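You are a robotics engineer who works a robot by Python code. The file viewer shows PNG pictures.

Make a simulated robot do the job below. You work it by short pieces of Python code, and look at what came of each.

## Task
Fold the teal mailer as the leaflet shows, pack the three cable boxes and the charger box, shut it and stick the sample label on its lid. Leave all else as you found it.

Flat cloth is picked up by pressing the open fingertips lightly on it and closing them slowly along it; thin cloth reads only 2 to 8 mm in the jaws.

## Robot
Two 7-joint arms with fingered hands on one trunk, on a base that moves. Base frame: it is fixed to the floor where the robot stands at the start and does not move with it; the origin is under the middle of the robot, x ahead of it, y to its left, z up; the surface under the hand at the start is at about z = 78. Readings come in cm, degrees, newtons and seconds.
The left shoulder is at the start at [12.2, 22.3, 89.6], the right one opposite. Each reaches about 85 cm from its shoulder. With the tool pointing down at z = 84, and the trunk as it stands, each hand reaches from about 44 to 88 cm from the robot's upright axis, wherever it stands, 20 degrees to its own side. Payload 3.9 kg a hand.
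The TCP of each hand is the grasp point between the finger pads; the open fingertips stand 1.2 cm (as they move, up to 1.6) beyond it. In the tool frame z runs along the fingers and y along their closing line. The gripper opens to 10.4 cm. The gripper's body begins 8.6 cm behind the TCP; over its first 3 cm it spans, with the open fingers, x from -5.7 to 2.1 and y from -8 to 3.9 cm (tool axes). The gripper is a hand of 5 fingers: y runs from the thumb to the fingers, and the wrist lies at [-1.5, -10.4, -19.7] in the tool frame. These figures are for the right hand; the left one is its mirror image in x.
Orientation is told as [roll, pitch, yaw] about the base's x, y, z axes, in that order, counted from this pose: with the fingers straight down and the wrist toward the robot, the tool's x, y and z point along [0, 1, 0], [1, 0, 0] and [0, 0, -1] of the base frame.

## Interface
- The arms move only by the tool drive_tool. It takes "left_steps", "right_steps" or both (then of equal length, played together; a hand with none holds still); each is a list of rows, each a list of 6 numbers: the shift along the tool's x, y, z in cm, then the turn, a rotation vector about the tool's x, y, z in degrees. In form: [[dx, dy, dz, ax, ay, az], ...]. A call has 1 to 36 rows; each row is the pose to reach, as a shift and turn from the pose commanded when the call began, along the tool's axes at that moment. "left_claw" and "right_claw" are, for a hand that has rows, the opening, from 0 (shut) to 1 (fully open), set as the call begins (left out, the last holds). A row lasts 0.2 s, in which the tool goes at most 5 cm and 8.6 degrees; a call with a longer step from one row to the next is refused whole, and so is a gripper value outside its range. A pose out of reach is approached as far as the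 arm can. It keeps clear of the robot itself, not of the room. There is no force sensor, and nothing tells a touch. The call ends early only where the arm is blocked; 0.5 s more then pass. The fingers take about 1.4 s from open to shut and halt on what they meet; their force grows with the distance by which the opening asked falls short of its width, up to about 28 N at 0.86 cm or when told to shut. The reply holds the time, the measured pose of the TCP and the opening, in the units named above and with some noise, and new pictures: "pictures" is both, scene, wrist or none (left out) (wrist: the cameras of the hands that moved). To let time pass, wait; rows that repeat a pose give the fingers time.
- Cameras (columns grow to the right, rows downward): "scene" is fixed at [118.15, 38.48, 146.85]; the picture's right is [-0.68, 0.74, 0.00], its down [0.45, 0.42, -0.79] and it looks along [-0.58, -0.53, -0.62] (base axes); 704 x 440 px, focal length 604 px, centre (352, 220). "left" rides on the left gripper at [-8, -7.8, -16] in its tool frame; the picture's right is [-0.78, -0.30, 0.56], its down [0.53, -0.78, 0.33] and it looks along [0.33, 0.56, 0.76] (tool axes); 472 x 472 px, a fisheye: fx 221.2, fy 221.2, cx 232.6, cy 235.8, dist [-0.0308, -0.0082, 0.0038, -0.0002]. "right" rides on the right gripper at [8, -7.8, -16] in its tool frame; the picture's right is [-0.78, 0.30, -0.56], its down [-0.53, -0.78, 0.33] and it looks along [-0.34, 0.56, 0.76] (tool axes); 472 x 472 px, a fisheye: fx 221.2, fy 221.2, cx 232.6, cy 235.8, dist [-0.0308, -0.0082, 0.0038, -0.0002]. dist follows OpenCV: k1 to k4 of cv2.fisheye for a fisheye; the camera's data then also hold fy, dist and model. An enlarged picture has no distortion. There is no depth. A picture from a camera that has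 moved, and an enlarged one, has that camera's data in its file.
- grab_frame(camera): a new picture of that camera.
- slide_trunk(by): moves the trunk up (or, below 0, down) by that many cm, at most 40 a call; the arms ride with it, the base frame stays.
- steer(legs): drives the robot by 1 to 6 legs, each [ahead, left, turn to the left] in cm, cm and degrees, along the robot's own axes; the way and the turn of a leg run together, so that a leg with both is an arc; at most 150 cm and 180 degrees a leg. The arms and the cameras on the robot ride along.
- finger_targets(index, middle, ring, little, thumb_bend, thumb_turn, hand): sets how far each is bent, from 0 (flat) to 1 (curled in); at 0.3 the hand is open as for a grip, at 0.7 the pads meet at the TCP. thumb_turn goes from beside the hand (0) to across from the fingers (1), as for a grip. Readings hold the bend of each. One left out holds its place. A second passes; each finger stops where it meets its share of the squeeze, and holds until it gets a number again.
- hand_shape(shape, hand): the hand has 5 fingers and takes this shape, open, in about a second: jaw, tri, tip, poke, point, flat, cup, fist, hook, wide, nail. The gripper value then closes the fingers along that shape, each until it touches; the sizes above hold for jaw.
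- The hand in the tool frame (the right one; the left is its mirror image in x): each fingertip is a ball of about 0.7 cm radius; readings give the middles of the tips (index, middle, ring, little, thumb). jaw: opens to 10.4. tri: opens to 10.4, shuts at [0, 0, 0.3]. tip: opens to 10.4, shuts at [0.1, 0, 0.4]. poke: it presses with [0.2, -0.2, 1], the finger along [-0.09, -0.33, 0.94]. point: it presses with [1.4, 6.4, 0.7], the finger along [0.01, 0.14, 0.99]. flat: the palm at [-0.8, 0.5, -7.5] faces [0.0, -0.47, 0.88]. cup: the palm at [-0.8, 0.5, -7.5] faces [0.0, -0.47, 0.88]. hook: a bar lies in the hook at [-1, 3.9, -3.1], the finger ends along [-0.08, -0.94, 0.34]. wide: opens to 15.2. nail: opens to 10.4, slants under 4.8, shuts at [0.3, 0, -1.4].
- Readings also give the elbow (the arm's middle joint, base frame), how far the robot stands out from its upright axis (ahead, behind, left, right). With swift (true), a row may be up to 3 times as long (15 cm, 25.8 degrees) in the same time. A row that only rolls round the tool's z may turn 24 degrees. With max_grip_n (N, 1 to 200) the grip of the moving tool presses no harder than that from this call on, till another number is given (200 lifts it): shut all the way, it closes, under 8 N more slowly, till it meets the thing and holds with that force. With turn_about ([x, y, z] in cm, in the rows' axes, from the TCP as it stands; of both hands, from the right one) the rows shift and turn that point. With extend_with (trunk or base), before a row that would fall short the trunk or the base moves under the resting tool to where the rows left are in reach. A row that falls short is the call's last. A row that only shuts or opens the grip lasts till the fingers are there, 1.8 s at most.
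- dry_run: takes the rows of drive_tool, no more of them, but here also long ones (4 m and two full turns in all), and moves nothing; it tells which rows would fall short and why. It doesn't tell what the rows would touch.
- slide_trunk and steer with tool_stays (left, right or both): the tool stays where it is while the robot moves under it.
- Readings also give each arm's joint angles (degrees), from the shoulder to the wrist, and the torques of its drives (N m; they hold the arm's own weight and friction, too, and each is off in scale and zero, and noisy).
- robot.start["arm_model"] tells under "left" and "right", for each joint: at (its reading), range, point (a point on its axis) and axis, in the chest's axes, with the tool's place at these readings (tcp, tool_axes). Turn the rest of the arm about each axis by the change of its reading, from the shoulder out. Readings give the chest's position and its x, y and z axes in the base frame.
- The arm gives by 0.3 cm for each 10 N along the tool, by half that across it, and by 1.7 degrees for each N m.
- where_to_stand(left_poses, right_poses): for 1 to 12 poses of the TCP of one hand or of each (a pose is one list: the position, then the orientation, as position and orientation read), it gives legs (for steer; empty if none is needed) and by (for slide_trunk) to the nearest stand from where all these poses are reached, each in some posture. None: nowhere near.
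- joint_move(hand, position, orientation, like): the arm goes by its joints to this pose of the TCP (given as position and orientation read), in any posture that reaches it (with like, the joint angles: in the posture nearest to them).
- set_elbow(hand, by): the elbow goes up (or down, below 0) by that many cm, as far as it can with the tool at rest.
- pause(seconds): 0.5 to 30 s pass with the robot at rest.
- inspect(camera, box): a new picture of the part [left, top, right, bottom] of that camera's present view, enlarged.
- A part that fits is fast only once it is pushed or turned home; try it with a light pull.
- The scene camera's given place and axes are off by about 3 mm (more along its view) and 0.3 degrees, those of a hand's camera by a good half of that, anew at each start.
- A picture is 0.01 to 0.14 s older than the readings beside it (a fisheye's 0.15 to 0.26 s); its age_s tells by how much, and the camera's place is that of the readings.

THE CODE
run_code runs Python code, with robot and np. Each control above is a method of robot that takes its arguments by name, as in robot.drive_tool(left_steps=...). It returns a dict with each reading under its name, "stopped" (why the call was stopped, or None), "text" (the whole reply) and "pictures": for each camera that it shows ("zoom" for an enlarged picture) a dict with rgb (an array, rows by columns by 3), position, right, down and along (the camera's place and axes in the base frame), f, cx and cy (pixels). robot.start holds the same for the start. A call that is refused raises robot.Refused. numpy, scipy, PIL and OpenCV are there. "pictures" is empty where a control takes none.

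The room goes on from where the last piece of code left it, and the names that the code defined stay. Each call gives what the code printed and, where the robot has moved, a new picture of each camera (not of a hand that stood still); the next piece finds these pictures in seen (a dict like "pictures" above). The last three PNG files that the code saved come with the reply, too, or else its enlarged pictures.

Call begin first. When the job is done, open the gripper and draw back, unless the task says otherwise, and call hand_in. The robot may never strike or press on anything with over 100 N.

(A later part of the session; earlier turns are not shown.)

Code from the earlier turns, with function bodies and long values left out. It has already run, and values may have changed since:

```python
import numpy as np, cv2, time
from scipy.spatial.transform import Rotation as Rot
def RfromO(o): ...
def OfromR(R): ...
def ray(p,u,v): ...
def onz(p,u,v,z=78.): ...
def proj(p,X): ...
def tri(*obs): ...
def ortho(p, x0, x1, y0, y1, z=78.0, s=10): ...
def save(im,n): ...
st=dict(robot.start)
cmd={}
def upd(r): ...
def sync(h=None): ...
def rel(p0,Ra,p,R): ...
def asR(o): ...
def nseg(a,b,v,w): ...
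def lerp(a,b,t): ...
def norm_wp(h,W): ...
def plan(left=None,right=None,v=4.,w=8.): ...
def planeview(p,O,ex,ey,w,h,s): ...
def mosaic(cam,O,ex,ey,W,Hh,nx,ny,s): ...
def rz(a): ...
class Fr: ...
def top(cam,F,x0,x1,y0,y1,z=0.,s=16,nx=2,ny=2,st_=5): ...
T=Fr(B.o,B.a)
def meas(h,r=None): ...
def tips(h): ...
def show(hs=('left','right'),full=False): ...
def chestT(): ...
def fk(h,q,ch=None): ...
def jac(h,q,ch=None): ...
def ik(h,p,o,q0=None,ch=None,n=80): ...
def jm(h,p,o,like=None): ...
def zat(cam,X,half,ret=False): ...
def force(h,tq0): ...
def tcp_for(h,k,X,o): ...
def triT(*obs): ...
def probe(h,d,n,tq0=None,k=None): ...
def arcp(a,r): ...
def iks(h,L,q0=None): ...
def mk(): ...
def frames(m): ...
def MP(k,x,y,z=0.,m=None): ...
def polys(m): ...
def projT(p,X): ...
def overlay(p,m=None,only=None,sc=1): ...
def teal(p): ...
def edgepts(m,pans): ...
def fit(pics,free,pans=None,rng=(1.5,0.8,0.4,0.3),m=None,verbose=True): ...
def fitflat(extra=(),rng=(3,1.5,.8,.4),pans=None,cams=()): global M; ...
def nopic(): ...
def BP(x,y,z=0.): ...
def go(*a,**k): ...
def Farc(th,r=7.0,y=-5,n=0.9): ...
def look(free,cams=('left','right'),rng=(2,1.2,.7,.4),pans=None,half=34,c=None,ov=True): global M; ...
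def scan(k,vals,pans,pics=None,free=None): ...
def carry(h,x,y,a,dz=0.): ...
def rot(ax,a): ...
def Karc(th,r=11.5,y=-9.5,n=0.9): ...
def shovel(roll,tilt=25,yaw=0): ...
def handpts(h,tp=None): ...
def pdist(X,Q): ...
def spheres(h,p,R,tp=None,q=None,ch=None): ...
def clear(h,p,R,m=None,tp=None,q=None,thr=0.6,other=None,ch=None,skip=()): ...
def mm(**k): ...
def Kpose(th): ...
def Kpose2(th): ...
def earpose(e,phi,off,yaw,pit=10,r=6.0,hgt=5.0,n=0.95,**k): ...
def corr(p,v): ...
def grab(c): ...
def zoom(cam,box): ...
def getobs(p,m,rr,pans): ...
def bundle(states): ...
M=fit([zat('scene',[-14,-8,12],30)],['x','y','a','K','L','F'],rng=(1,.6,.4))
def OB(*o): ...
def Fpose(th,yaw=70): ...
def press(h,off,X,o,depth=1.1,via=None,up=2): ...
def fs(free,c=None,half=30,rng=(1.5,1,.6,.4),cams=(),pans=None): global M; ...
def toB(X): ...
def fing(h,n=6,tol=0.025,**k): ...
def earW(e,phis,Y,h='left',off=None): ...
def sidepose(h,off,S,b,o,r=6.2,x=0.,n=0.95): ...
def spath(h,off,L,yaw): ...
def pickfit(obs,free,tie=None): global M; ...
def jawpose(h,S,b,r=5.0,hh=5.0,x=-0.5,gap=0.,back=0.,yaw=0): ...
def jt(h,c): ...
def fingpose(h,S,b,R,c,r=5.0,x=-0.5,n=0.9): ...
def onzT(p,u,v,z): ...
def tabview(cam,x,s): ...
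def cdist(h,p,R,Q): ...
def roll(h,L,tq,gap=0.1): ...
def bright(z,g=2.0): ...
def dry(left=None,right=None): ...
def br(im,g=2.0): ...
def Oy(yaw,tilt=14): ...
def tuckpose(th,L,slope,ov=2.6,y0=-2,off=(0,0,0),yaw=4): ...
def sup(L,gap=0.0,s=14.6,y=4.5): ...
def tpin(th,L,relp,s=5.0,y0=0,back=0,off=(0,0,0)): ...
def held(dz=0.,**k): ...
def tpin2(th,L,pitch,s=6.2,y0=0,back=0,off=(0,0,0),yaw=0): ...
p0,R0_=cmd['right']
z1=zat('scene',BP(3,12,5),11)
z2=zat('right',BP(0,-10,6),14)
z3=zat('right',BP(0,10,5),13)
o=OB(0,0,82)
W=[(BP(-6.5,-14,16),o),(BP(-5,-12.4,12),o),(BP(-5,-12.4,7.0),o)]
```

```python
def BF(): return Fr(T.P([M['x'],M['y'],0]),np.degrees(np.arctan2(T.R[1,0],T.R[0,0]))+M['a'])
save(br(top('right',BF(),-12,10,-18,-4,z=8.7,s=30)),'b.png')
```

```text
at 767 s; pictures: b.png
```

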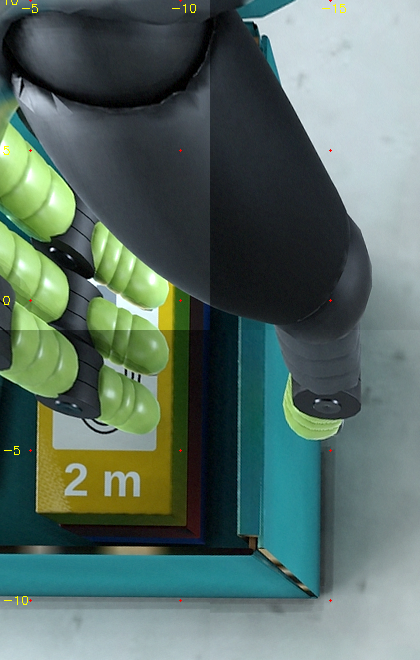

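```python
o=OB(0,0,82)
go(right=[(BP(-5,-12.25,7.0),o)],v=2,hold=1)
go(right=[cmd['right']],rc=0,hold=4,max_grip_n=12); print(st['right_fingertips'])
tg=[(-6.3,-12.6,5.5),(-7,-13,0)]
WL=[carry('left',*t) for t in tg]; WR=[carry('right',*t) for t in tg]
if dry(left=WL,right=WR):
    go(left=WL,right=WR,v=0.8,w=3,hold=1); M.update(x=-7,y=-13,a=0)
    go(left=[cmd['left']],right=[cmd['right']],lc=0.3,rc=0.3,hold=4)
    go(left=[(cmd['left'][0]+[0,0,6],cmd['left'][1]),((-15,11,19),[0,-10,-55])],right=[(cmd['right'][0]+[0,0,6],cmd['right'][1]),((-15,-37,19),[0,-10,55])],v=2.5)
    upd(robot.hand_shape(shape='tip',hand='left')); upd(robot.hand_shape(shape='tip',hand='right'))
    print(st['left_fingertips'],st['right_fingertips'])
    pics=look(['x','y','a','K','L','T','wL','wR','F'],c=[-4,-13,14],rng=(2,1.2,.7,.4),half=30)
```

```text
right pos [ -8.12 -25.47   6.82] ori [ 0.1  0.2 93. ] open 3.53 err [-0.   -0.19 -0.18] [-0.2  0.1 -0. ] q [ 67  39 -75  81 103 -66 -61] elb [-31. -54.  29.]
right pos [ -8.18 -25.35   6.79] ori [ 0.1  0.2 93.2] open 0.62 err [-0.06 -0.08 -0.21] [-0.2  0.1  0.2] q [ 67  38 -75  81 103 -66 -61] elb [-30. -54.  29.]
[[0.73, 0.78, 0.39], [-1.04, 1.13, 0.35], [-2.83, 1.36, 0.04], [-4.23, 1.38, -1.25], [-0.09, -1.09, 0.26]]
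every row is in reach
left pos [-11.74  -0.48   6.94] ori [  0.    0.  -98.1] open 0.32 err [0.04 0.05 0.04] [ 0.   0.  -0.1] q [ 55  37 -58  88  92 -76 -59] elb [-33.  28.  24.]
right pos [-11.99 -25.24   6.89] ori [ 0.   0.2 82.4] open 0.63 err [ 0.01  0.01 -0.11] [-0.2  0.   0.4] q [ 66  46 -78  96  95 -56 -42] elb [-33. -57.  30.]
left pos [-11.72  -0.47   6.97] ori [ -0.1   0.1 -98.1] open 3.18 err [0.05 0.07 0.07] [ 0.1  0.1 -0.1] q [ 55  37 -58  88  92 -76 -60] elb [-33.  28.  24.]
right pos [-12.11 -25.39   6.87] ori [ 0.1  0.3 82.2] open 3.15 err [-0.11 -0.14 -0.13] [-0.3  0.1  0.2] q [ 66  46 -78  96  95 -56 -41] elb [-33. -57.  30.]
left pos [-15.05  11.01  18.99] ori [ -0.  -10.2 -54.9] open 3.18 err [-0.05  0.01 -0.01] [-0.2 -0.1  0.1] q [ 45  72 -42 117  94 -53 -20] elb [-46.  40.  33.]
right pos [-15.14 -36.99  18.86] ori [ -0.2 -10.   55.1] open 3.15 err [-0.14  0.01 -0.14] [-0.1 -0.2  0.1] q [ 67  77 -68 117 100 -45 -23] elb [-46. -66.  37.]
[[-0.03, 5.95, 0.13], [0.88, -0.41, -4.69], [2.46, -0.63, -5.5], [3.68, -0.86, -6.12], [-0.02, -5.96, 0.24]] [[0.12, 5.77, 0.15], [-0.9, -0.34, -4.27], [-2.46, -0.84, -5.24], [-3.59, -0.91, -5.75], [0.0, -5.93, 0.17]]
{'x': -7.05, 'y': -13.42, 'a': 1.7, 'K': 84.9, 'L': 10.7, 'T': 62.0, 'wL': -2.7, 'wR': 8.1, 'F': 91.7} n [146, 210, 217] med 0.21
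at 779 s; pictures: scene, right, left, a.png
```

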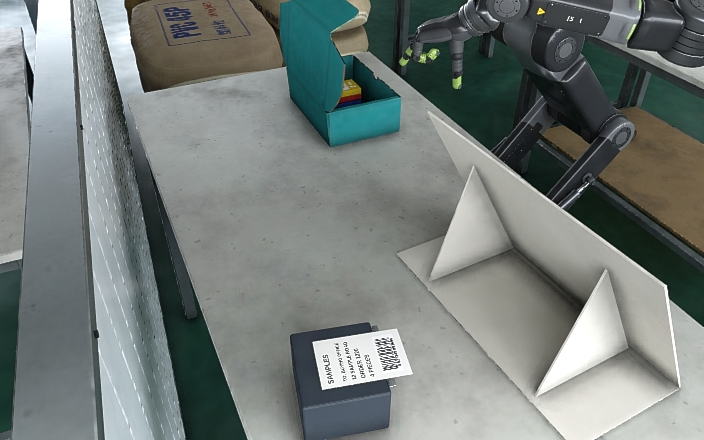

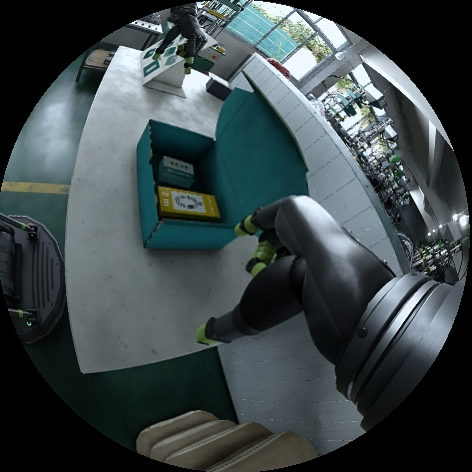

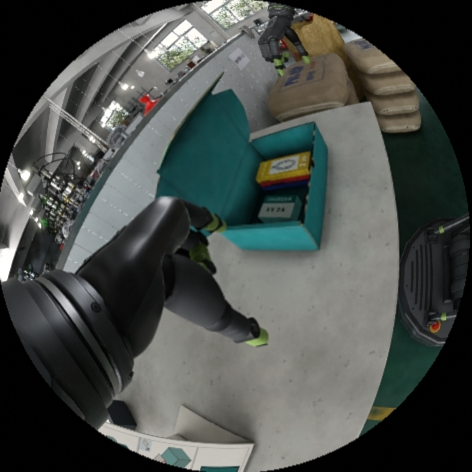

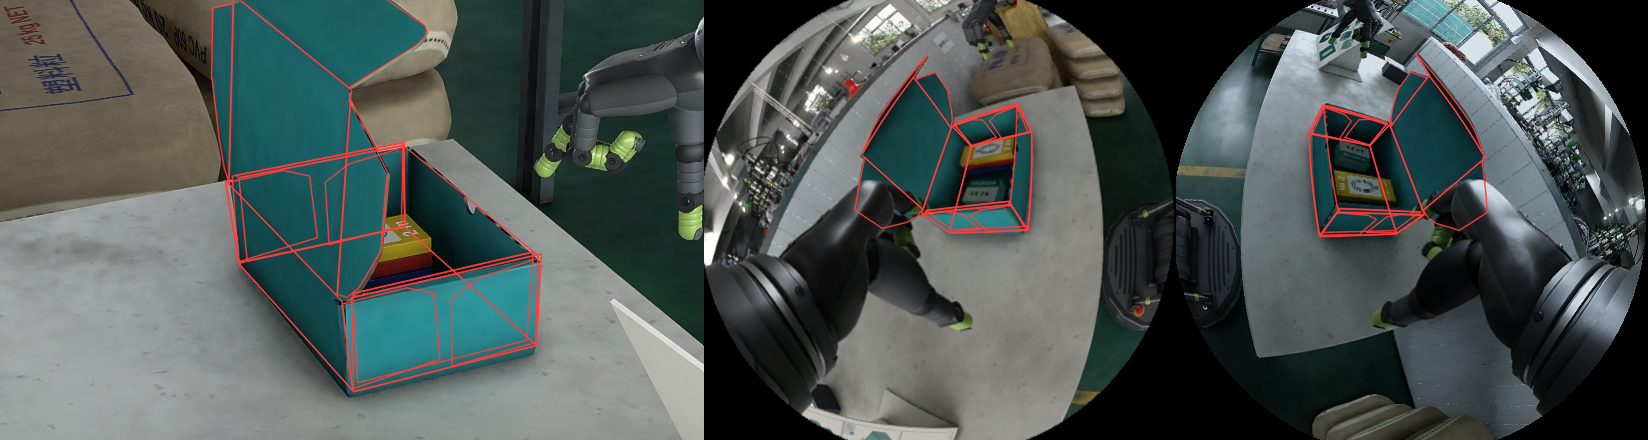

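```python
M.update(y=-12.8,a=0.5); pics=look(['x','a','K','L','T','wL','wR','F'],c=[-4,-13,14],rng=(1.2,.7,.4),half=30)
def wpin(h,th,psi,L=None,beta=45,s=11.4,d=5.9,back=0,off=(0,0,0),K=None,m=None):
    sg=1 if h=='left' else -1; w='wL' if sg>0 else 'wR'
    m=dict(m or M); m[w]=th
    if L is not None: m['L']=L
    if K is not None: m['K']=K
    X=MP(w,16.8+s,sg*(11.65+d),0,m); b=np.radians(beta)
    y=np.array([1.,0,0]); z=np.array([0,-sg*np.cos(b),-np.sin(b)]); R=rz(m['a']+sg*psi)@np.c_[np.cross(y,z),y,z]
    return (X-R[:,2]*(0.35+back)+np.array(off,float),R)
def tt_(h,claw):
    t=np.array(st[h+'_fingertips']); g=(10.4*claw+1.45)/2; t[0,1]=g; t[0,2]=0.35; t[4,1]=-g; return t
for th,psi,L in [(0,0,None),(30,38,None),(60,55,None),(90,65,None),(90,65,30),(90,65,48)]:
    m=mm(wL=th,wR=th,L=L or M['L']); a_=wpin('left',th,psi,L); b_=wpin('right',th,psi,L); print(th,psi,L)
    clear('left',*a_,m=m,tp=tt_('left',0),thr=1.5,other=('right',*b_,tt_('right',0))); clear('right',*b_,m=m,tp=tt_('right',0),thr=1.5)
```

```text
{'x': -6.87, 'a': -0.1, 'K': 90.7, 'L': 3.3, 'T': 63.5, 'wL': -3.1, 'wR': 1.6, 'F': 91.0} n [159, 229, 193] med 0.22
0 0 None
[ 0.8  5.  20.1] q [ 54  47 -45  90  80 -50  41]  wL:thT-0.2,idxT-0.2,th+1.1
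[  0.7 -30.6  20.1] q [ 68  54 -68  90  90 -38  42]  wR:thT-0.2,idxT-0.2,th+1.2
30 38 None
[-2.3  4.1 19.9] q [ 38  39 -35 117  21 -75  99]  wL:thT-0.2,idxT-0.2,idx+1.0
[ -2.4 -29.8  19.9] q [ 50  49 -52 117  24 -69 113]  wR:thT-0.2,idxT-0.2,idx+1.1
60 55 None
[-4.5  1.9 19.8] q [ 33  22 -33 121  -4 -96 104]  wL:thT-0.2,idxT-0.2,th+1.0
[ -4.6 -27.5  19.8] q [ 45  35 -49 122   6 -95 122]  wR:thT-0.2,idxT-0.2,th+1.1
90 65 None
[-5.3 -1.  19.7] q [  29    5  -32  118  -25 -102  100]  wL:thT-0.3,idxT-0.3,th+0.5
[ -5.4 -24.6  19.7] q [  41   20  -47  119   -9 -108  120]  wR:thT-0.3,idxT-0.3,th+0.7
90 65 30
[-9.6 -1.  15.5] q [ 17   3 -32 124 -33 -97  99]  T:th+0.2 | wL:thT-0.3,idxT-0.3,th+0.7
[ -9.6 -24.5  15.5] q [  27   18  -45  124  -20 -105  117]  T:th+0.2 | wR:thT-0.3,idxT-0.3,th+0.8
90 65 48
[-11.1  -1.   11.8] q [  9   3 -32 123 -36 -90 101]  T:th-0.9 | wL:thT-0.3,idxT-0.3,th+0.6
[-11.2 -24.5  11.8] q [ 19  17 -43 124 -27 -99 116]  T:th-0.9 | wR:thT-0.3,idxT-0.3,th+0.7
at 779 s; pictures: a.png
```

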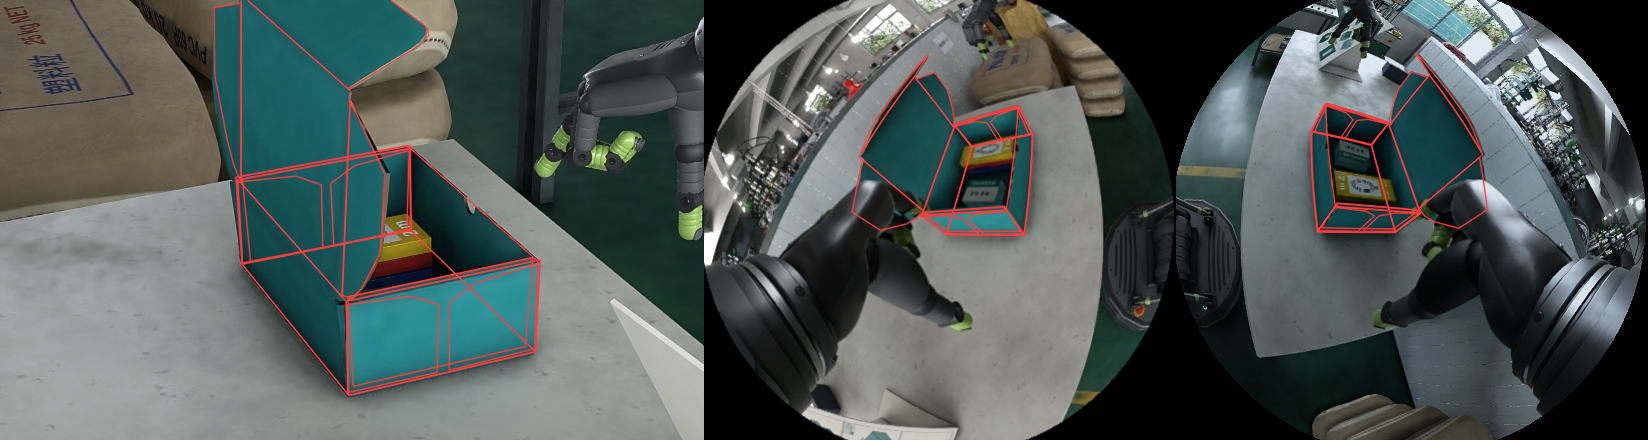

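```python
M.update(K=85.7,L=9); pics=look(['L','T','wL','wR'],c=[-4,-13,14],rng=(1.2,.7,.4),half=30)
for th,psi,L,beta in [(0,0,None,38),(90,65,None,38),(90,65,30,28),(90,65,45,20),(90,65,50,25),(90,65,50,15),(90,65,56,15)]:
    m=mm(wL=th,wR=th,L=L or M['L']); a_=wpin('left',th,psi,L,beta); b_=wpin('right',th,psi,L,beta); print(th,psi,L,beta)
    clear('left',*a_,m=m,tp=tt_('left',0),thr=2,other=('right',*b_,tt_('right',0)),skip=('wL',))
```

```text
{'L': 10.6, 'T': 60.5, 'wL': 1.1, 'wR': 2.6} n [154, 231, 195] med 0.24
0 0 None 38
[ 1.  5. 20.] q [ 51  47 -43  87  88 -45  36]  
90 65 None 38
[-5.1 -1.  19.4] q [ 23   4 -30 120 -30 -92 102]  
90 65 30 28
[-8.3 -1.  16.4] q [  6   1 -27 124 -39 -72 108]  
90 65 45 20
[-9.9 -1.  13.4] q [ -7  -6 -21 122 -48 -50 113]  
90 65 50 25
[-10.3  -1.   12.4] q [ -5  -3 -24 122 -46 -58 112]  T:th+1.0
90 65 50 15
[-10.3  -1.   12.3] q [-13 -14 -14 119 -51 -34 113]  F:lit+1.9,litT+1.9 | SL:lit+1.7,litT+1.7 | sL:lit+1.7,litT+1.9
90 65 56 15
[-10.6  -1.   11. ] q [-15 -18 -12 117 -51 -28 111]  F:ringT+1.3,lit+1.6,ring+1.6 | T:th+1.5 | eFL:ringT+1.5,lit+1.6,ring+1.6 | SL:ringT+1.1,ring+1.2,litT+1.4 | sL:ring+1.2,ringT+1.3,idxT+1.4 | iL:idxT+1.4,thT+1.6,ringT+1.6
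at 779 s; pictures: a.png
```

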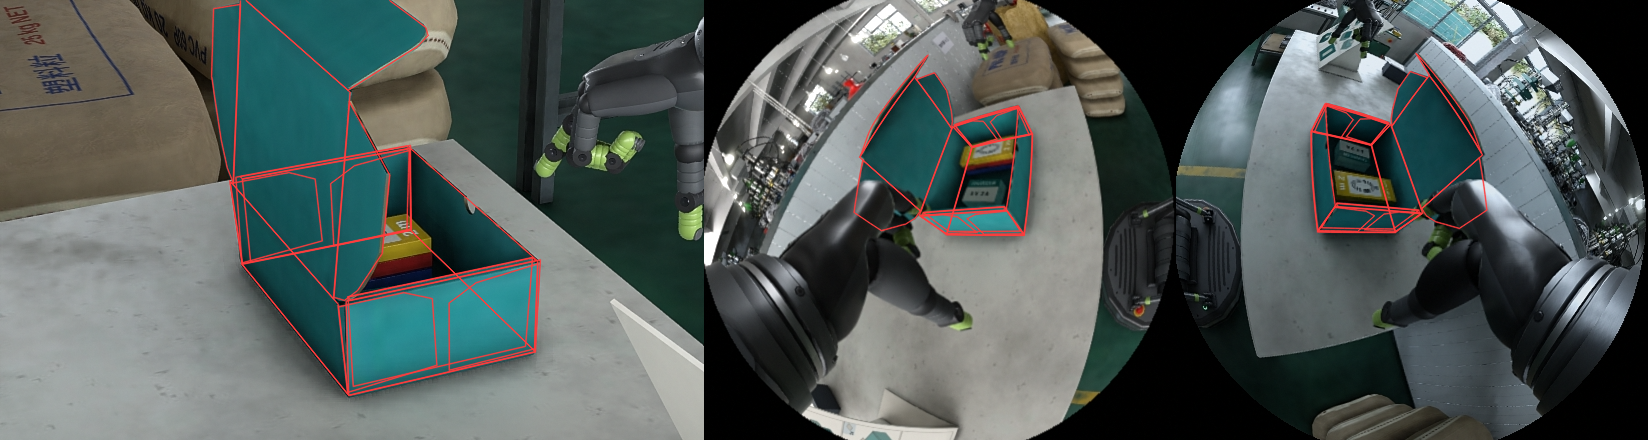

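```python
WW={}
for h,sg in(('left',1),('right',-1)):
    w='wL' if sg>0 else 'wR'
    pre=wpin(h,M[w],0,beta=40,back=7)
    WW[h]=[(pre[0]+[-9,sg*3,0],Rot.from_matrix([cmd[h][1],pre[1]]).mean().as_matrix()),pre,wpin(h,M[w],0,beta=40,back=0)]
    for p,o in WW[h]: clear(h,p,o,tp=tt_(h,0.35),thr=2)
if dry(left=WW['left'],right=WW['right']):
    go(left=[cmd['left']],right=[cmd['right']],lc=0.35,rc=0.35,hold=3,quiet=True)
    go(left=WW['left'][:2],right=WW['right'][:2],v=3); go(left=WW['left'][2:],right=WW['right'][2:],v=1.5,hold=1)
    print(st['left_fingertips'],st['right_fingertips'])
    look([],c=[0,-13,14],half=30)
```

```text
[-8.1 13.4 24.5] q [ 50  64 -37  99 101 -58   1]  
[ 0.9 10.4 24.5] q [ 55  52 -41  85  94 -53  32]  
[ 0.9  5.  20. ] q [ 52  47 -44  88  85 -46  38]  wL:mid+1.5,thT+1.6,idxT+1.6
[ -8.3 -39.   24.5] q [ 66  71 -59 100 111 -49  -3]  
[  0.7 -36.   24.5] q [ 67  59 -61  86 106 -43  29]  
[  0.7 -30.6  20. ] q [ 65  55 -66  89  97 -34  37]  wR:thT+1.6,idxT+1.6,mid+1.6
every row is in reach
left pos [ 0.92 10.58 24.4 ] ori [-50.    0.1  -0.3] open 3.51 err [-0.01  0.21 -0.12] [ 0.   0.1 -0.2] q [ 56  53 -42  85  96 -52  31] elb [-38.  35.  29.]
right pos [  0.59 -36.08  24.51] ori [49.9 -0.2 -0.3] open 3.63 err [-0.11 -0.09  0.01] [-0.1 -0.2 -0.2] q [ 72  61 -69  87 110 -39  28] elb [-38. -63.  35.]
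left pos [ 1.13  5.08 19.97] ori [-50.    0.1  -0.3] open 3.51 err [ 0.21  0.08 -0.05] [ 0.   0.1 -0.2] q [ 54  49 -48  88  88 -44  37] elb [-37.  34.  28.]
right pos [  0.78 -30.7   19.93] ori [49.8  0.  -0.1] open 3.63 err [ 0.08 -0.08 -0.07] [-0.2  0.   0. ] q [ 71  56 -76  90 101 -30  37] elb [-37. -61.  34.]
[[-0.16, 2.55, 0.37], [0.88, -0.41, -4.69], [2.46, -0.63, -5.5], [3.61, -0.72, -6.14], [0.0, -2.61, 0.28]] [[0.03, 2.51, 0.48], [-0.78, -0.41, -4.69], [-2.51, -0.78, -5.49], [-3.61, -0.83, -6.11], [0.0, -2.76, 0.3]]
at 787 s; pictures: scene, right, left, a.png
```

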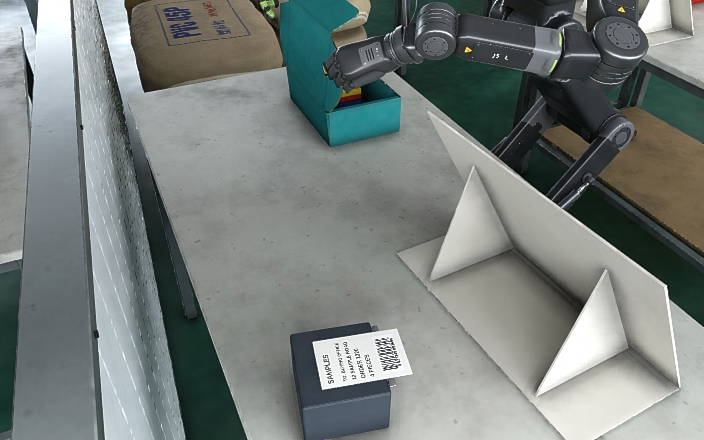

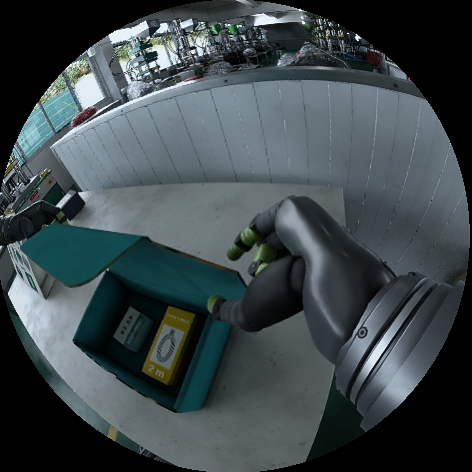

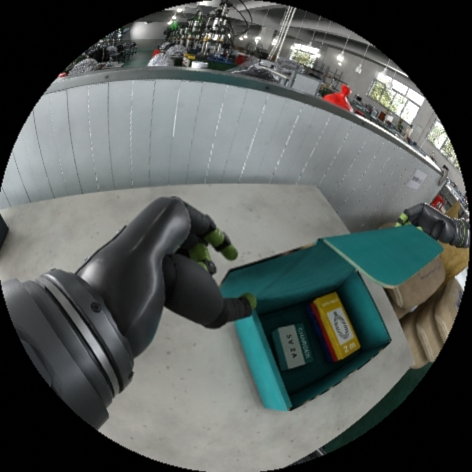

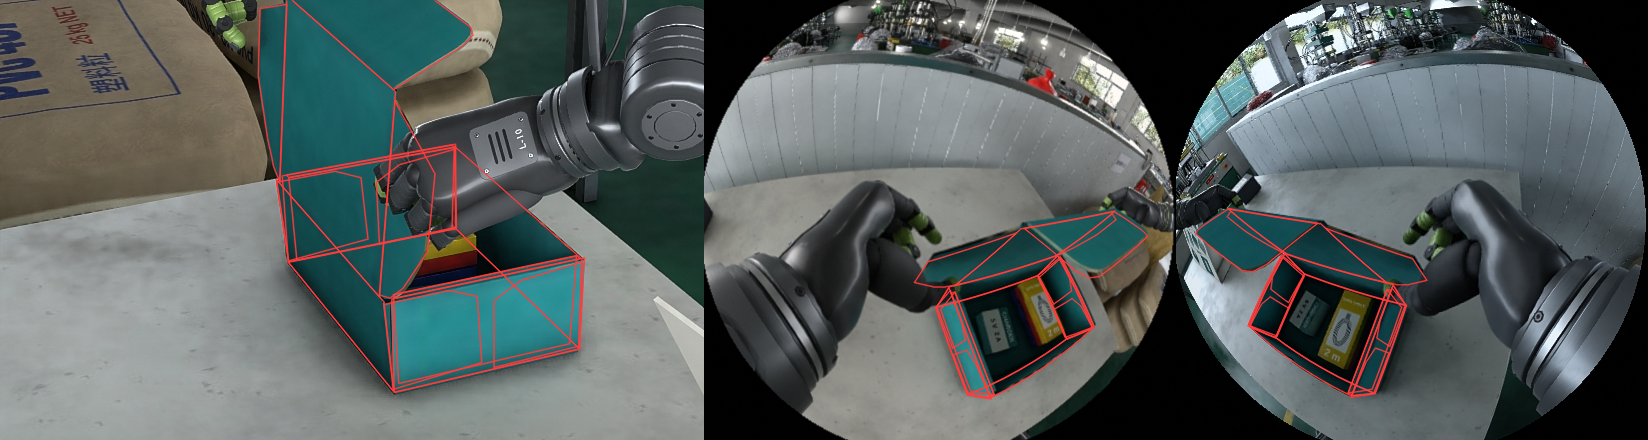

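```python
go(left=[cmd['left']],right=[cmd['right']],lc=0,rc=0,hold=5,max_grip_n=14); print(st['left_fingertips'][0],st['left_fingertips'][4],st['right_fingertips'][0],st['right_fingertips'][4])
seq=[(4,10),(12,22),(22,32),(34,41),(46,48)]
WL=[wpin('left',a_,b_,beta=40) for a_,b_ in seq]; WR=[wpin('right',a_,b_,beta=40) for a_,b_ in seq]
if dry(left=WL,right=WR):
    go(left=WL,right=WR,v=0.7,w=4,hold=2)
    M.update(wL=45,wR=45); pics=look(['x','a','L','wL','wR'],c=[0,-13,14],rng=(2,1.2,.7,.4),half=30)
```

```text
left pos [ 1.1   5.08 20.01] ori [-50.    0.1  -0.3] open 0.0 err [ 0.18  0.08 -0.01] [ 0.   0.1 -0.2] q [ 54  49 -48  88  88 -44  37] elb [-37.  34.  28.]
right pos [  0.73 -30.72  19.93] ori [49.8  0.  -0.1] open 0.0 err [ 0.03 -0.09 -0.07] [-0.2  0.   0. ] q [ 71  56 -76  90 101 -30  37] elb [-37. -61.  34.]
[-0.22, 0.27, 0.35] [-0.03, -0.88, 0.18] [0.18, 0.61, 0.38] [-0.06, -0.73, 0.33]
every row is in reach
left pos [-3.44  3.66 19.58] ori [-50.2  -0.2  48.5] open 0.01 err [-0.05  0.53  0.01] [ 0.  -0.3  0.6] q [ 41  42 -46 122   9 -80 121] elb [-38.  30.  21.]
right pos [ -3.59 -29.1   19.52] ori [ 50.   -0.3 -48.4] open 0.0 err [-0.14 -0.37 -0.05] [-0.2 -0.2 -0.3] q [ 60  51 -71 122  14 -76 138] elb [-36. -59.  29.]
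{'x': -7.34, 'a': 0.4, 'L': 10.1, 'wL': 41.1, 'wR': 38.2} n [110, 240, 175] med 0.27
at 794 s; pictures: scene, right, left, a.png
```

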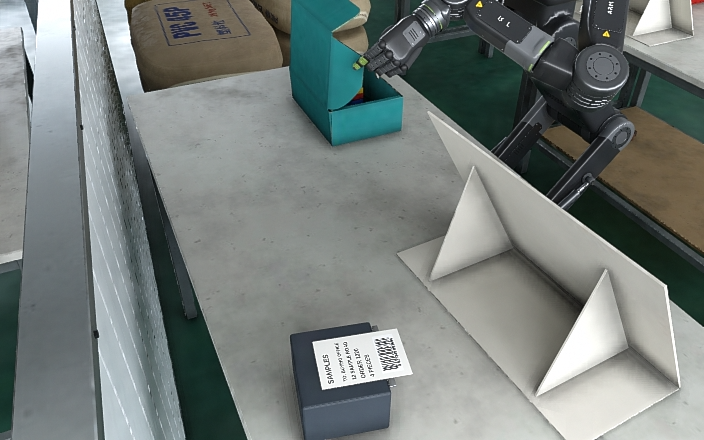

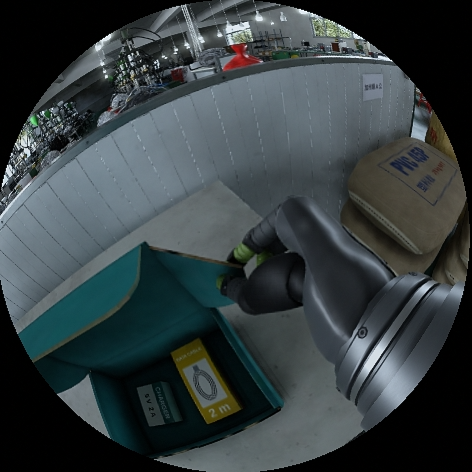

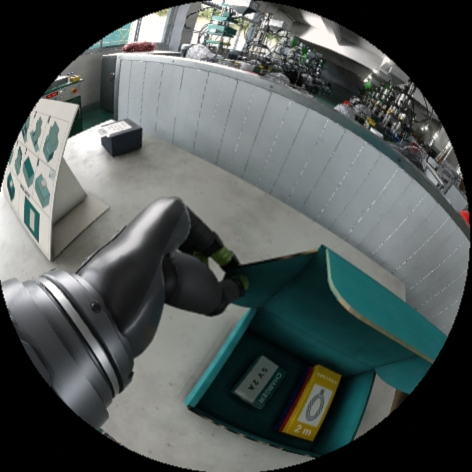

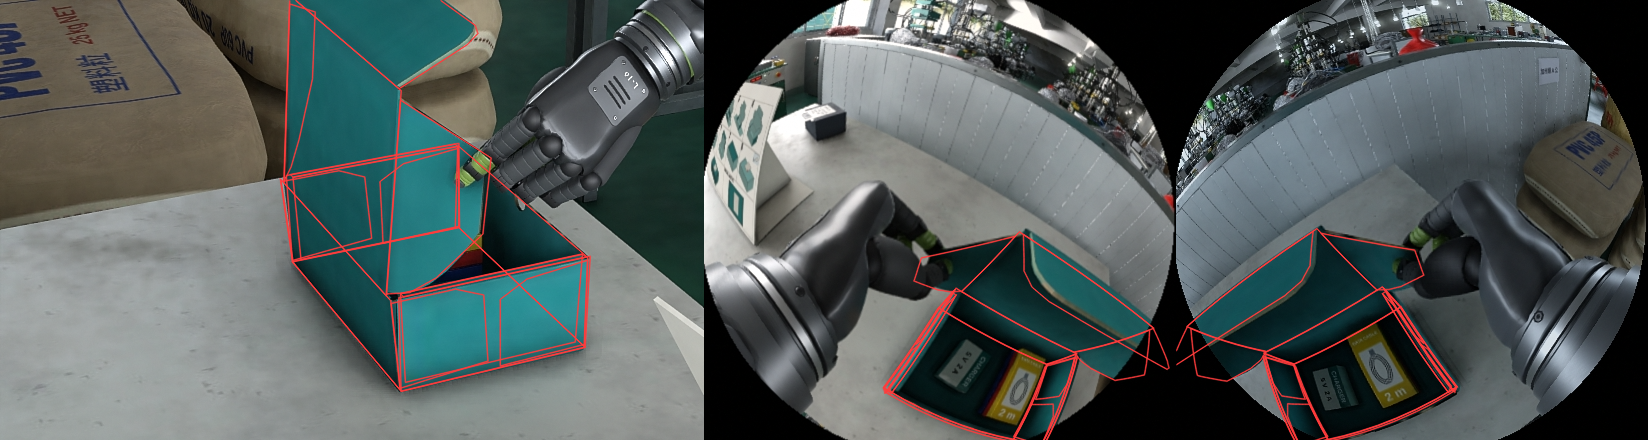

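```python
M.update(x=-7.1,a=0.2,L=10.3)
seq=[(58,53),(70,58),(82,62),(93,65)]
WL=[wpin('left',a_,b_,beta=40) for a_,b_ in seq]; WR=[wpin('right',a_,b_,beta=40) for a_,b_ in seq]
if dry(left=WL,right=WR):
    go(left=WL,right=WR,v=0.7,w=4,hold=2)
    M.update(wL=88,wR=88); pics=look(['x','a','L','T','wL','wR'],c=[0,-13,14],rng=(2,1.2,.7,.4),half=24)
    print(toB(tips('left')[[0,4]]).round(2),toB(tips('right')[[0,4]]).round(2))
```

```text
every row is in reach
left pos [-5.35 -1.06 19.57] ori [-50.4   0.   65.7] open 0.0 err [-0.04  0.28  0.15] [-0.2 -0.4  0.5] q [  43   24  -54  120   -9 -106  130] elb [-34.  22.  18.]
right pos [ -5.39 -24.66  19.45] ori [ 50.3  -0.2 -65.3] open 0.0 err [-0.16 -0.42  0.03] [-0.1 -0.4 -0.5] q [  60   33  -73  121    5 -106  149] elb [-31. -51.  26.]
{'x': -7.27, 'a': 0.1, 'L': 8.1, 'T': 57.6, 'wL': 100.3, 'wR': 95.8} n [95, 162, 171] med 0.26
[[ 2.48 11.87 19.47]
 [ 1.88 10.66 19.58]] [[  2.44 -12.25  19.32]
 [  1.92 -11.    19.47]]
at 796 s; pictures: scene, right, left, a.png
```

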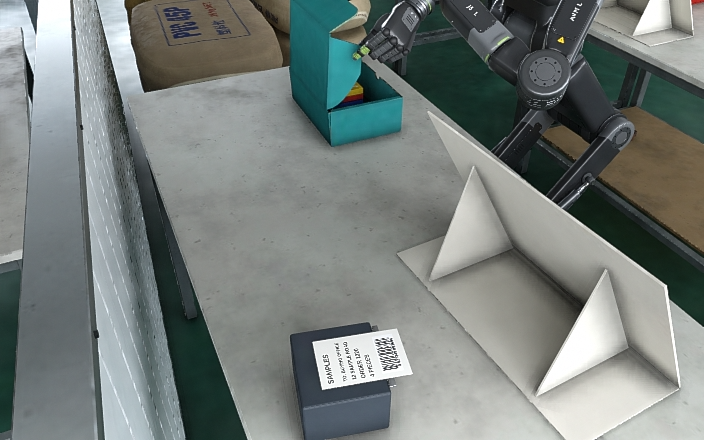

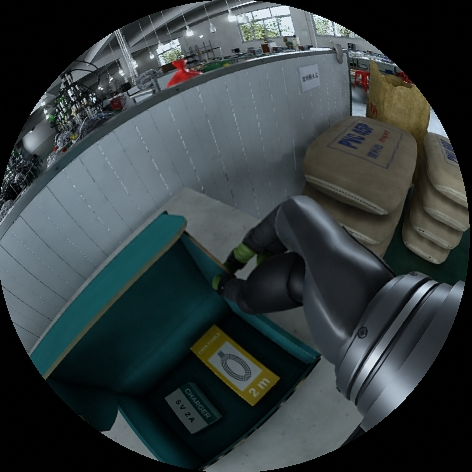

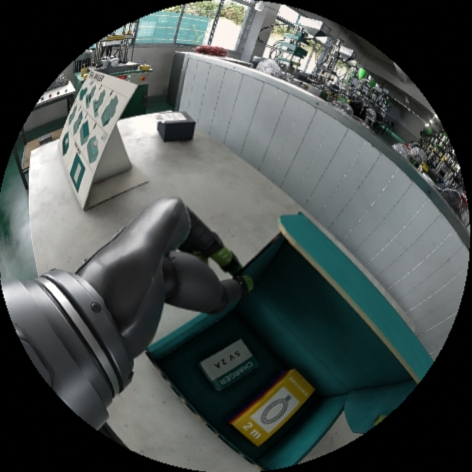

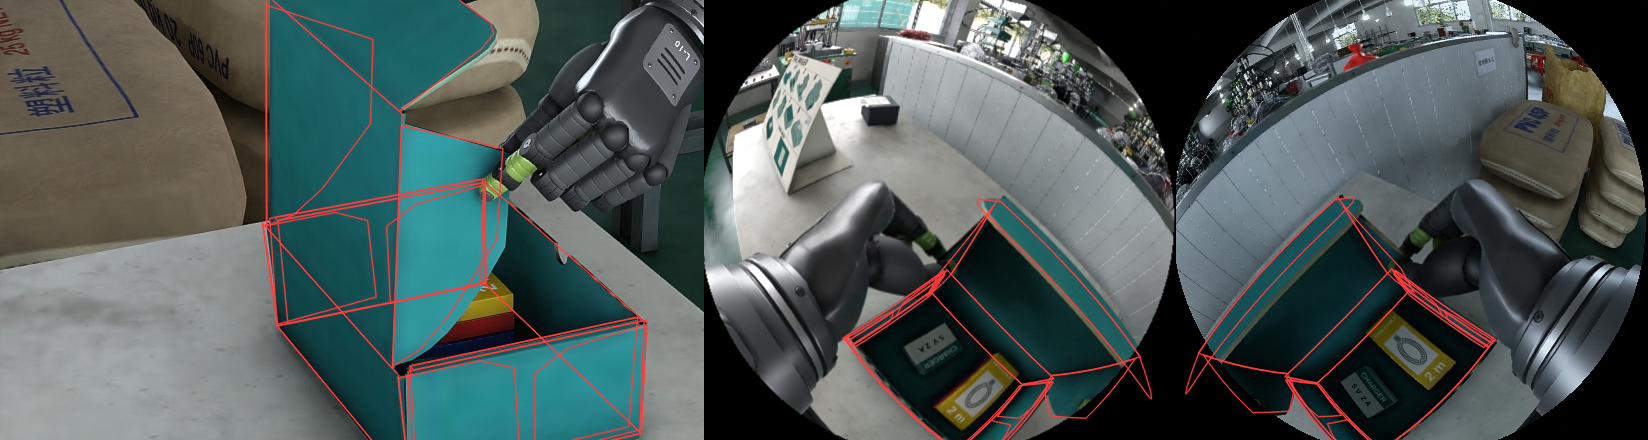

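```python
M.update(x=-7.1,a=0.2,L=10.3,T=61,wL=92,wR=92)
seq=[(17,37),(24,33),(33,28)]
WL=[wpin('left',92.5,65,L=a_,beta=b_) for a_,b_ in seq]; WR=[wpin('right',93,65,L=a_,beta=b_) for a_,b_ in seq]
if dry(left=WL,right=WR):
    go(left=WL,right=WR,v=0.6,w=3,hold=2)
    M.update(L=33); pics=look(['x','a','L','T'],c=[-3,-13,12],rng=(2,1.2,.7,.4),half=24,ov=False)
    print(toB(tips('left')[[0,4]]).round(2),toB(tips('right')[[0,4]]).round(2))
```

```text
every row is in reach
left pos [-8.98 -0.87 16.03] ori [-62.5  -0.2  65.6] open 0.0 err [-0.04  0.41  0.22] [-0.  -0.5  0.4] q [ 33  30 -61 125 -26 -96 144] elb [-40.  25.  16.]
right pos [ -9.08 -24.7   16.15] ori [ 63.   -0.4 -65.7] open 0.03 err [-0.22 -0.43  0.34] [ 0.1 -1.1 -0.9] q [  41   34  -70  126  -21 -100  153] elb [-37. -52.  19.]
{'x': -7.21, 'a': 0.2, 'L': 30.9, 'T': 55.6} n [97, 165, 138] med 0.26
[[-1.13 11.98 16.05]
 [-1.92 10.76 16.11]] [[ -1.28 -12.23  16.12]
 [ -1.92 -11.04  16.03]]
at 799 s; pictures: scene, right, left, a.png
```

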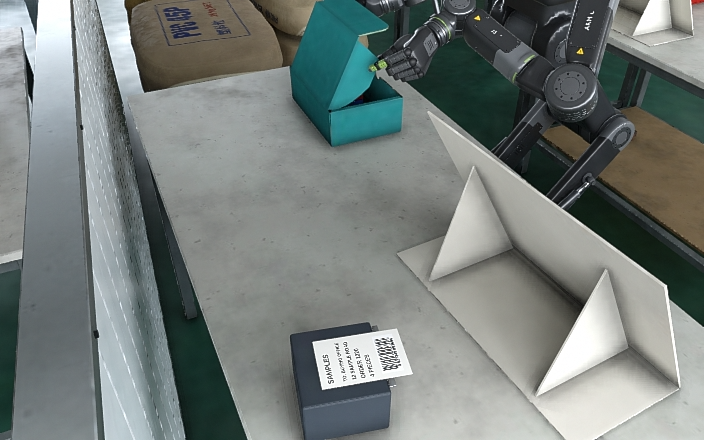

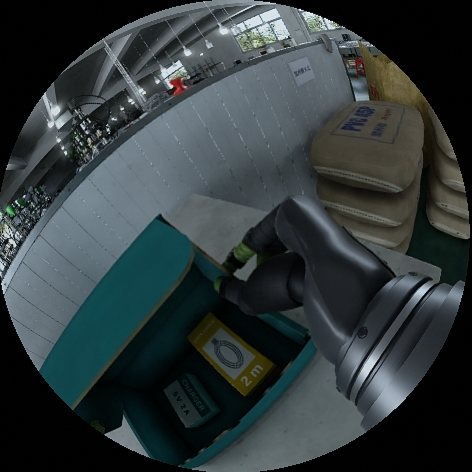

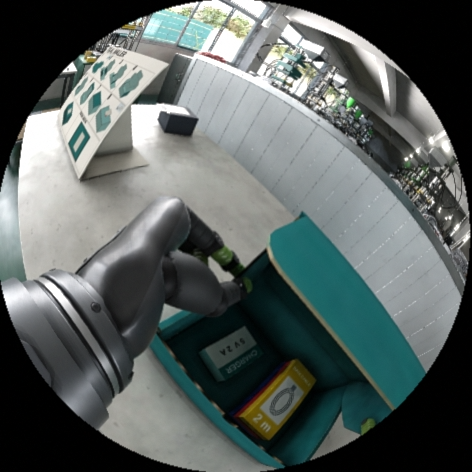

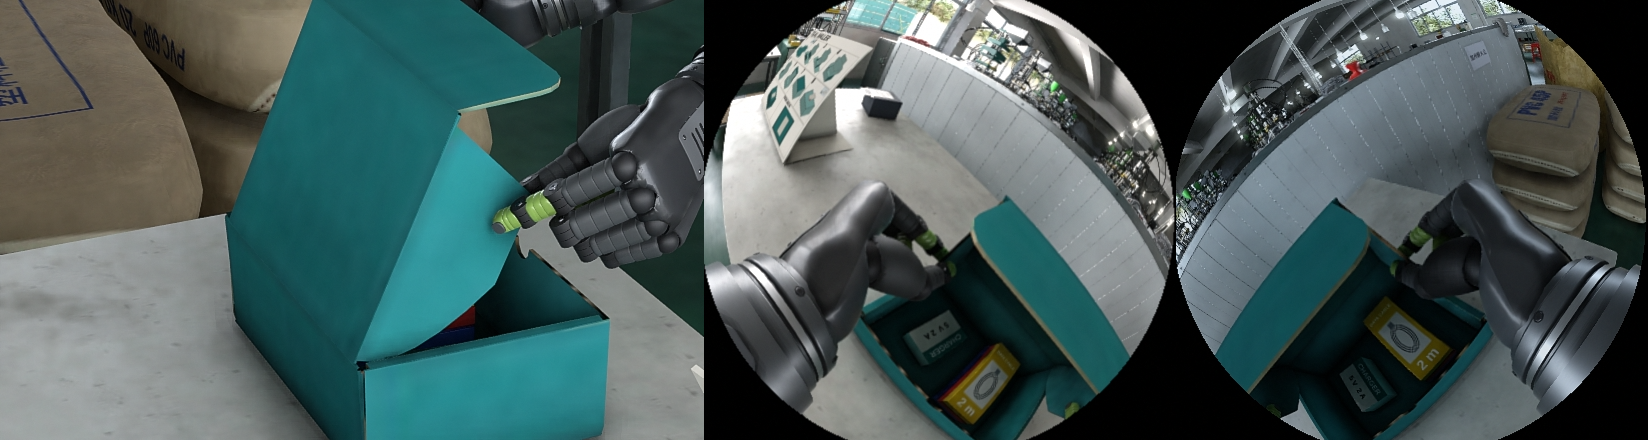

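```python
z1=zat('scene',BP(5,12,9),6); z2=zoom('left',[300,340,420,460]); z3=zoom('right',[50,340,170,460])
save(np.hstack([z1['rgb'],br(z2['rgb'],2.5)[16:456],br(z3['rgb'],3)[16:456]]),'a.png')
```

```text
at 799 s; pictures: a.png
```

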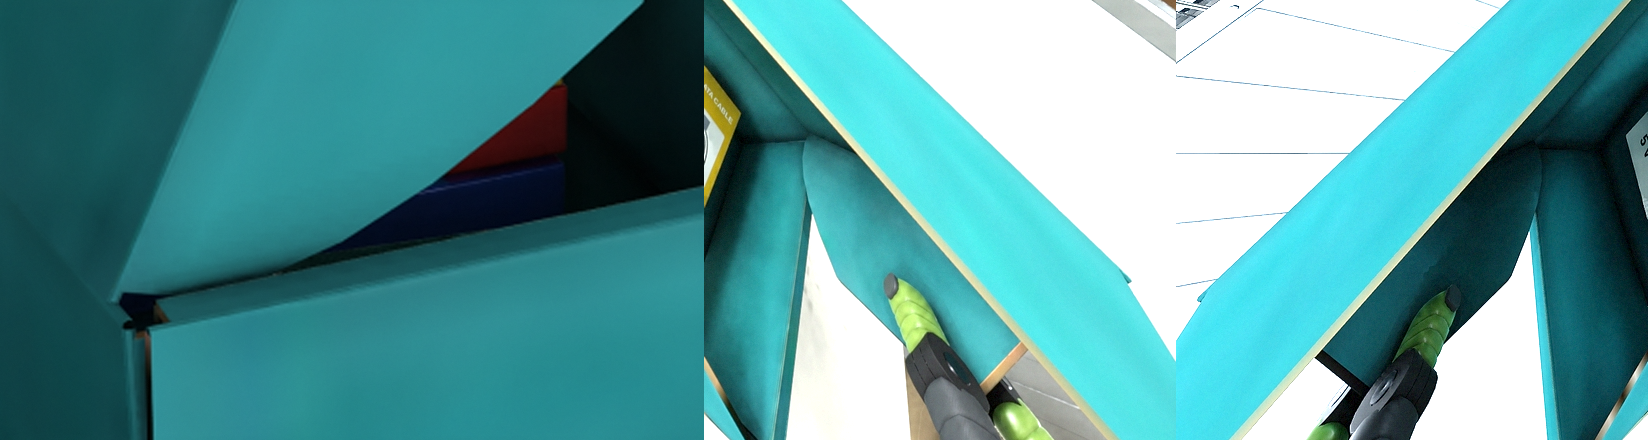

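```python
M.update(x=-7.1,a=0.2,T=58)
seq=[(41,23),(48,19),(54,16)]
WL=[wpin('left',93,64,L=a_,beta=b_) for a_,b_ in seq]; WR=[wpin('right',93.5,64,L=a_,beta=b_) for a_,b_ in seq]
for (a_,b_),l_,r_ in zip(seq,WL,WR): clear('left',*l_,m=mm(L=a_),thr=1.5,other=('right',*r_),skip=('wL',))
if dry(left=WL,right=WR):
    go(left=WL,right=WR,v=0.6,w=3,hold=2)
    M.update(L=52); pics=look(['x','a','L','T'],c=[-5,-13,10],rng=(2,1.2,.7,.4),half=24,ov=True)
    print(toB(tips('left')[[0,4]]).round(2),toB(tips('right')[[0,4]]).round(2))
```

```text
[-9.8 -1.3 14.2] q [  7  15 -38 123 -41 -73 129]  
[-10.5  -1.3  12.8] q [  3  16 -38 121 -47 -67 136]  
[-10.8  -1.3  11.5] q [  0  15 -37 119 -53 -61 142]  SL:ring+1.0 | sL:ring+1.0
every row is in reach
left pos [-11.03  -0.9   11.79] ori [-74.5  -0.3  64.8] open 0.03 err [-0.2   0.43  0.34] [ 0.1 -0.6  0.6] q [ 20  31 -62 120 -46 -82 160] elb [-46.  25.  13.]
right pos [-10.95 -24.78  11.97] ori [ 75.   -0.5 -64.9] open 0.12 err [-0.21 -0.53  0.51] [-0.  -1.1 -1.1] q [ 20  32 -62 120 -46 -82 161] elb [-45. -51.  13.]
{'x': -7.11, 'a': 0.3, 'L': 51.7, 'T': 56.0} n [91, 176, 158] med 0.22
[[-3.27 11.96 11.92]
 [-4.08 10.79 11.69]] [[ -3.22 -12.44  12.07]
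 [ -3.96 -11.18  11.78]]
at 801 s; pictures: scene, right, left, a.png
```

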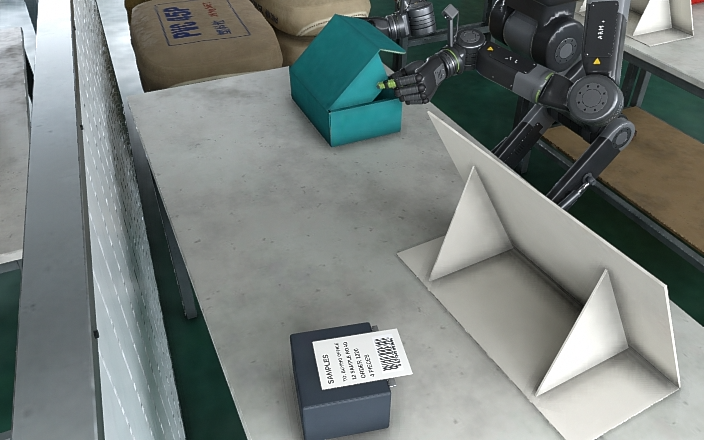

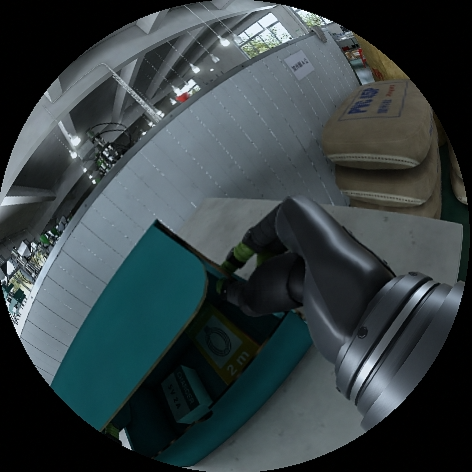

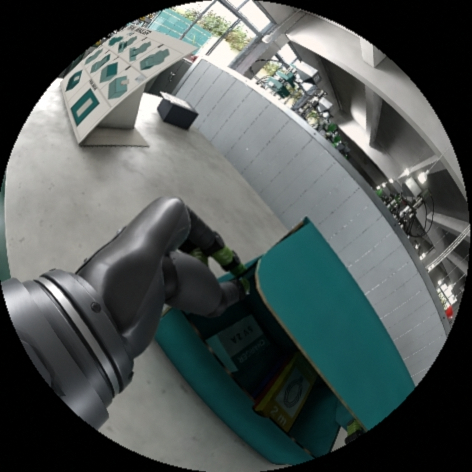

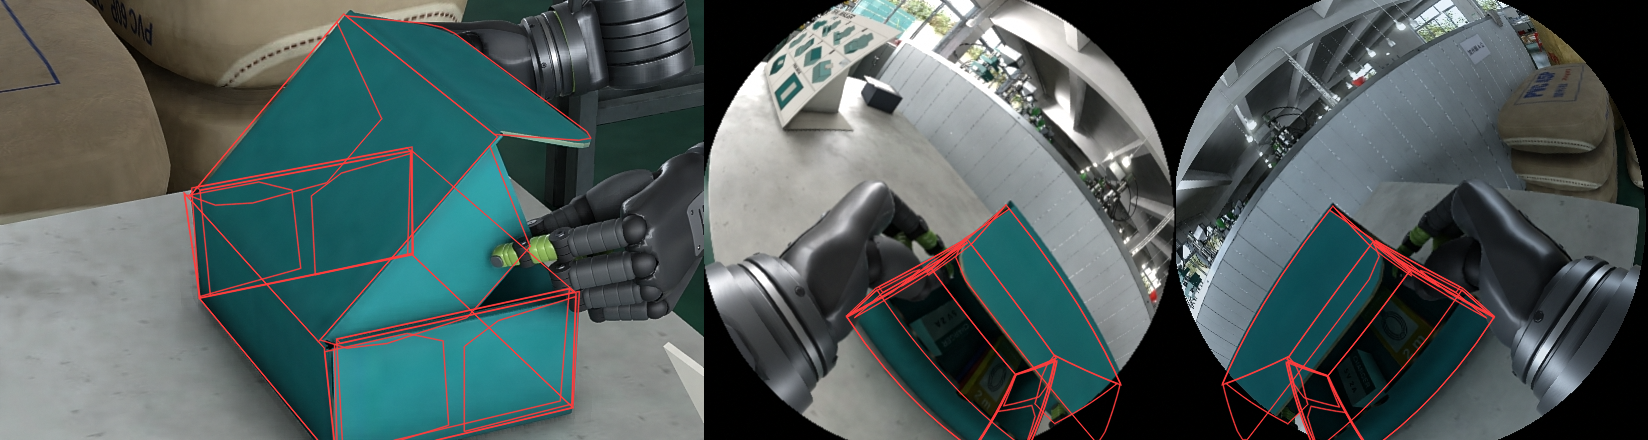

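```python
def flatR(h,f,n):
    f=np.array(f,float); f/=np.linalg.norm(f); n=np.array(n,float); n-=f*(n@f); n/=np.linalg.norm(n)
    y=0.824*f-0.567*n; z=0.567*f+0.824*n; y/=np.linalg.norm(y); z/=np.linalg.norm(z); return rz(M['a'])@np.c_[np.cross(y,z),y,z]
FLT=np.array([[-1.26,9.54,-2.38],[1.03,10.58,-1.91],[3.28,9.88,-2.37],[5.48,7.24,-3.28],[-3.98,5.63,-4.69]])
pL_,RL_=cmd['left']
W1=[(pL_-RL_[:,2]*4+[0,0.5,0],RL_),(pL_-RL_[:,2]*5+[0,6,2],rz(-20)@RL_),((-8,14,22),wpin('left',0,0,beta=55)[1])]
for p,o in W1: clear('left',p,o,tp=tt_('left',0.3),thr=1.5,other=('right',*cmd['right']))
Rc_=flatR('left',(0.25,-0.6,-0.76),(-1,0,-0.3))
catch=(MP('L',16.8+11,2,-2.6)-Rc_@FLT[1],Rc_)
W2=[(catch[0]+[2,5,7],Rc_),catch]
for p,o in W2: clear('left',p,o,tp=FLT,thr=3,other=('right',*cmd['right']))
ok=dry(left=W1+W2)
```

```text
[-14.3   0.8  12.6] q [ -6  18 -35 127 -53 -62 140]  wL:thT+1.5
[-15.2   6.8  14.8] q [-13  44 -19 133 -24 -38 139]  
[-8 14 22] q [ 67  73 -66 107  89 -44  42]  
[-11.6  -2.2  28.9] q [ 86  40 -70  84 111 -84  35]  
[-13.6  -7.2  21.9] q [ 80  37 -75  91 106 -73  39]  L:litT+1.0,ringT+1.3,midT+1.7
every row is in reach
at 801 s; pictures: scene
```

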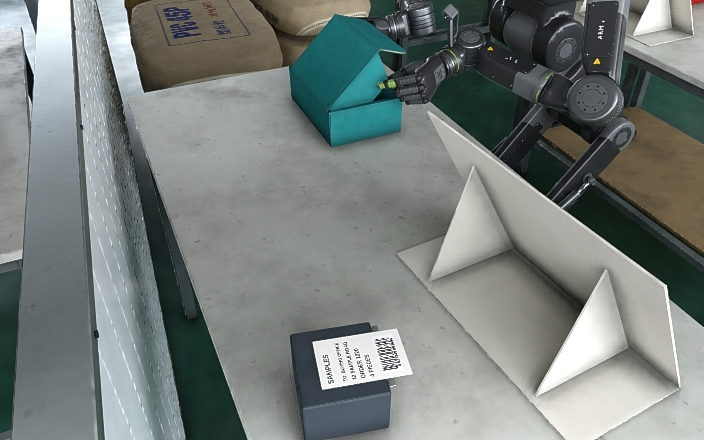

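```python
go(left=[(cmd['left'][0]+[0,0.6,0.1],cmd['left'][1])],right=[(cmd['right'][0]+[0,-0.6,0.1],cmd['right'][1])],v=0.3,hold=2)
go(left=[cmd['left']],lc=0.3,hold=4)
pL_,RL_=cmd['left']; W1[0]=(pL_-RL_[:,2]*4.5+[0,0.5,0],RL_)
go(left=W1[:1],v=1.5); go(left=W1[1:],v=3)
upd(robot.hand_shape(shape='flat',hand='left'))
pics=look(['x','y','a','L','T'],c=[-5,-13,10],rng=(2,1.2,.7,.4),half=24,ov=True); show(['right'])
```

```text
left pos [-11.08  -0.37  11.84] ori [-74.2  -0.2  64.6] open 0.02 err [-0.26  0.36  0.29] [ 0.1 -0.3  0.4] q [ 18  32 -60 120 -46 -80 159] elb [-46.  26.  13.]
right pos [-10.78 -24.95  11.8 ] ori [ 74.6  -0.3 -64.4] open 0.2 err [-0.04 -0.1   0.24] [-0.  -0.7 -0.6] q [ 19  33 -61 120 -45 -81 160] elb [-46. -51.  13.]
left pos [-10.89  -0.69  11.45] ori [-74.   -0.2  64.2] open 2.96 err [-0.06  0.04 -0.1 ] [ 0.2 -0.1 -0. ] q [ 18  32 -60 120 -45 -80 159] elb [-47.  26.  13.]
left pos [-14.52   1.43  12.7 ] ori [-73.8  -0.3  64.3] open 3.69 err [ 0.2  -0.23 -0.09] [0.4 0.  0.1] q [ 13  36 -59 128 -48 -82 158] elb [-49.  28.  13.]
left pos [-7.9  14.18 21.88] ori [-35.4  -0.3   0.4] open 3.1 err [ 0.1   0.18 -0.12] [-0.4 -0.3  0.1] q [ 65  74 -64 107  89 -43  42] elb [-46.  41.  36.]
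{'x': -8.35, 'y': -11.98, 'a': 7.4, 'L': 52.9, 'T': 54.5} n [69, 156, 94] med 0.27
right pos [-10.93 -24.84  11.5 ] ori [ 74.   -0.3 -64. ] open 0.06 err [-0.18  0.01 -0.06] [-0.3 -0.1 -0.2] q [ 19  33 -61 120 -45 -81 160] elb [-46. -51.  13.]
at 811 s; pictures: scene, right, left, a.png
```

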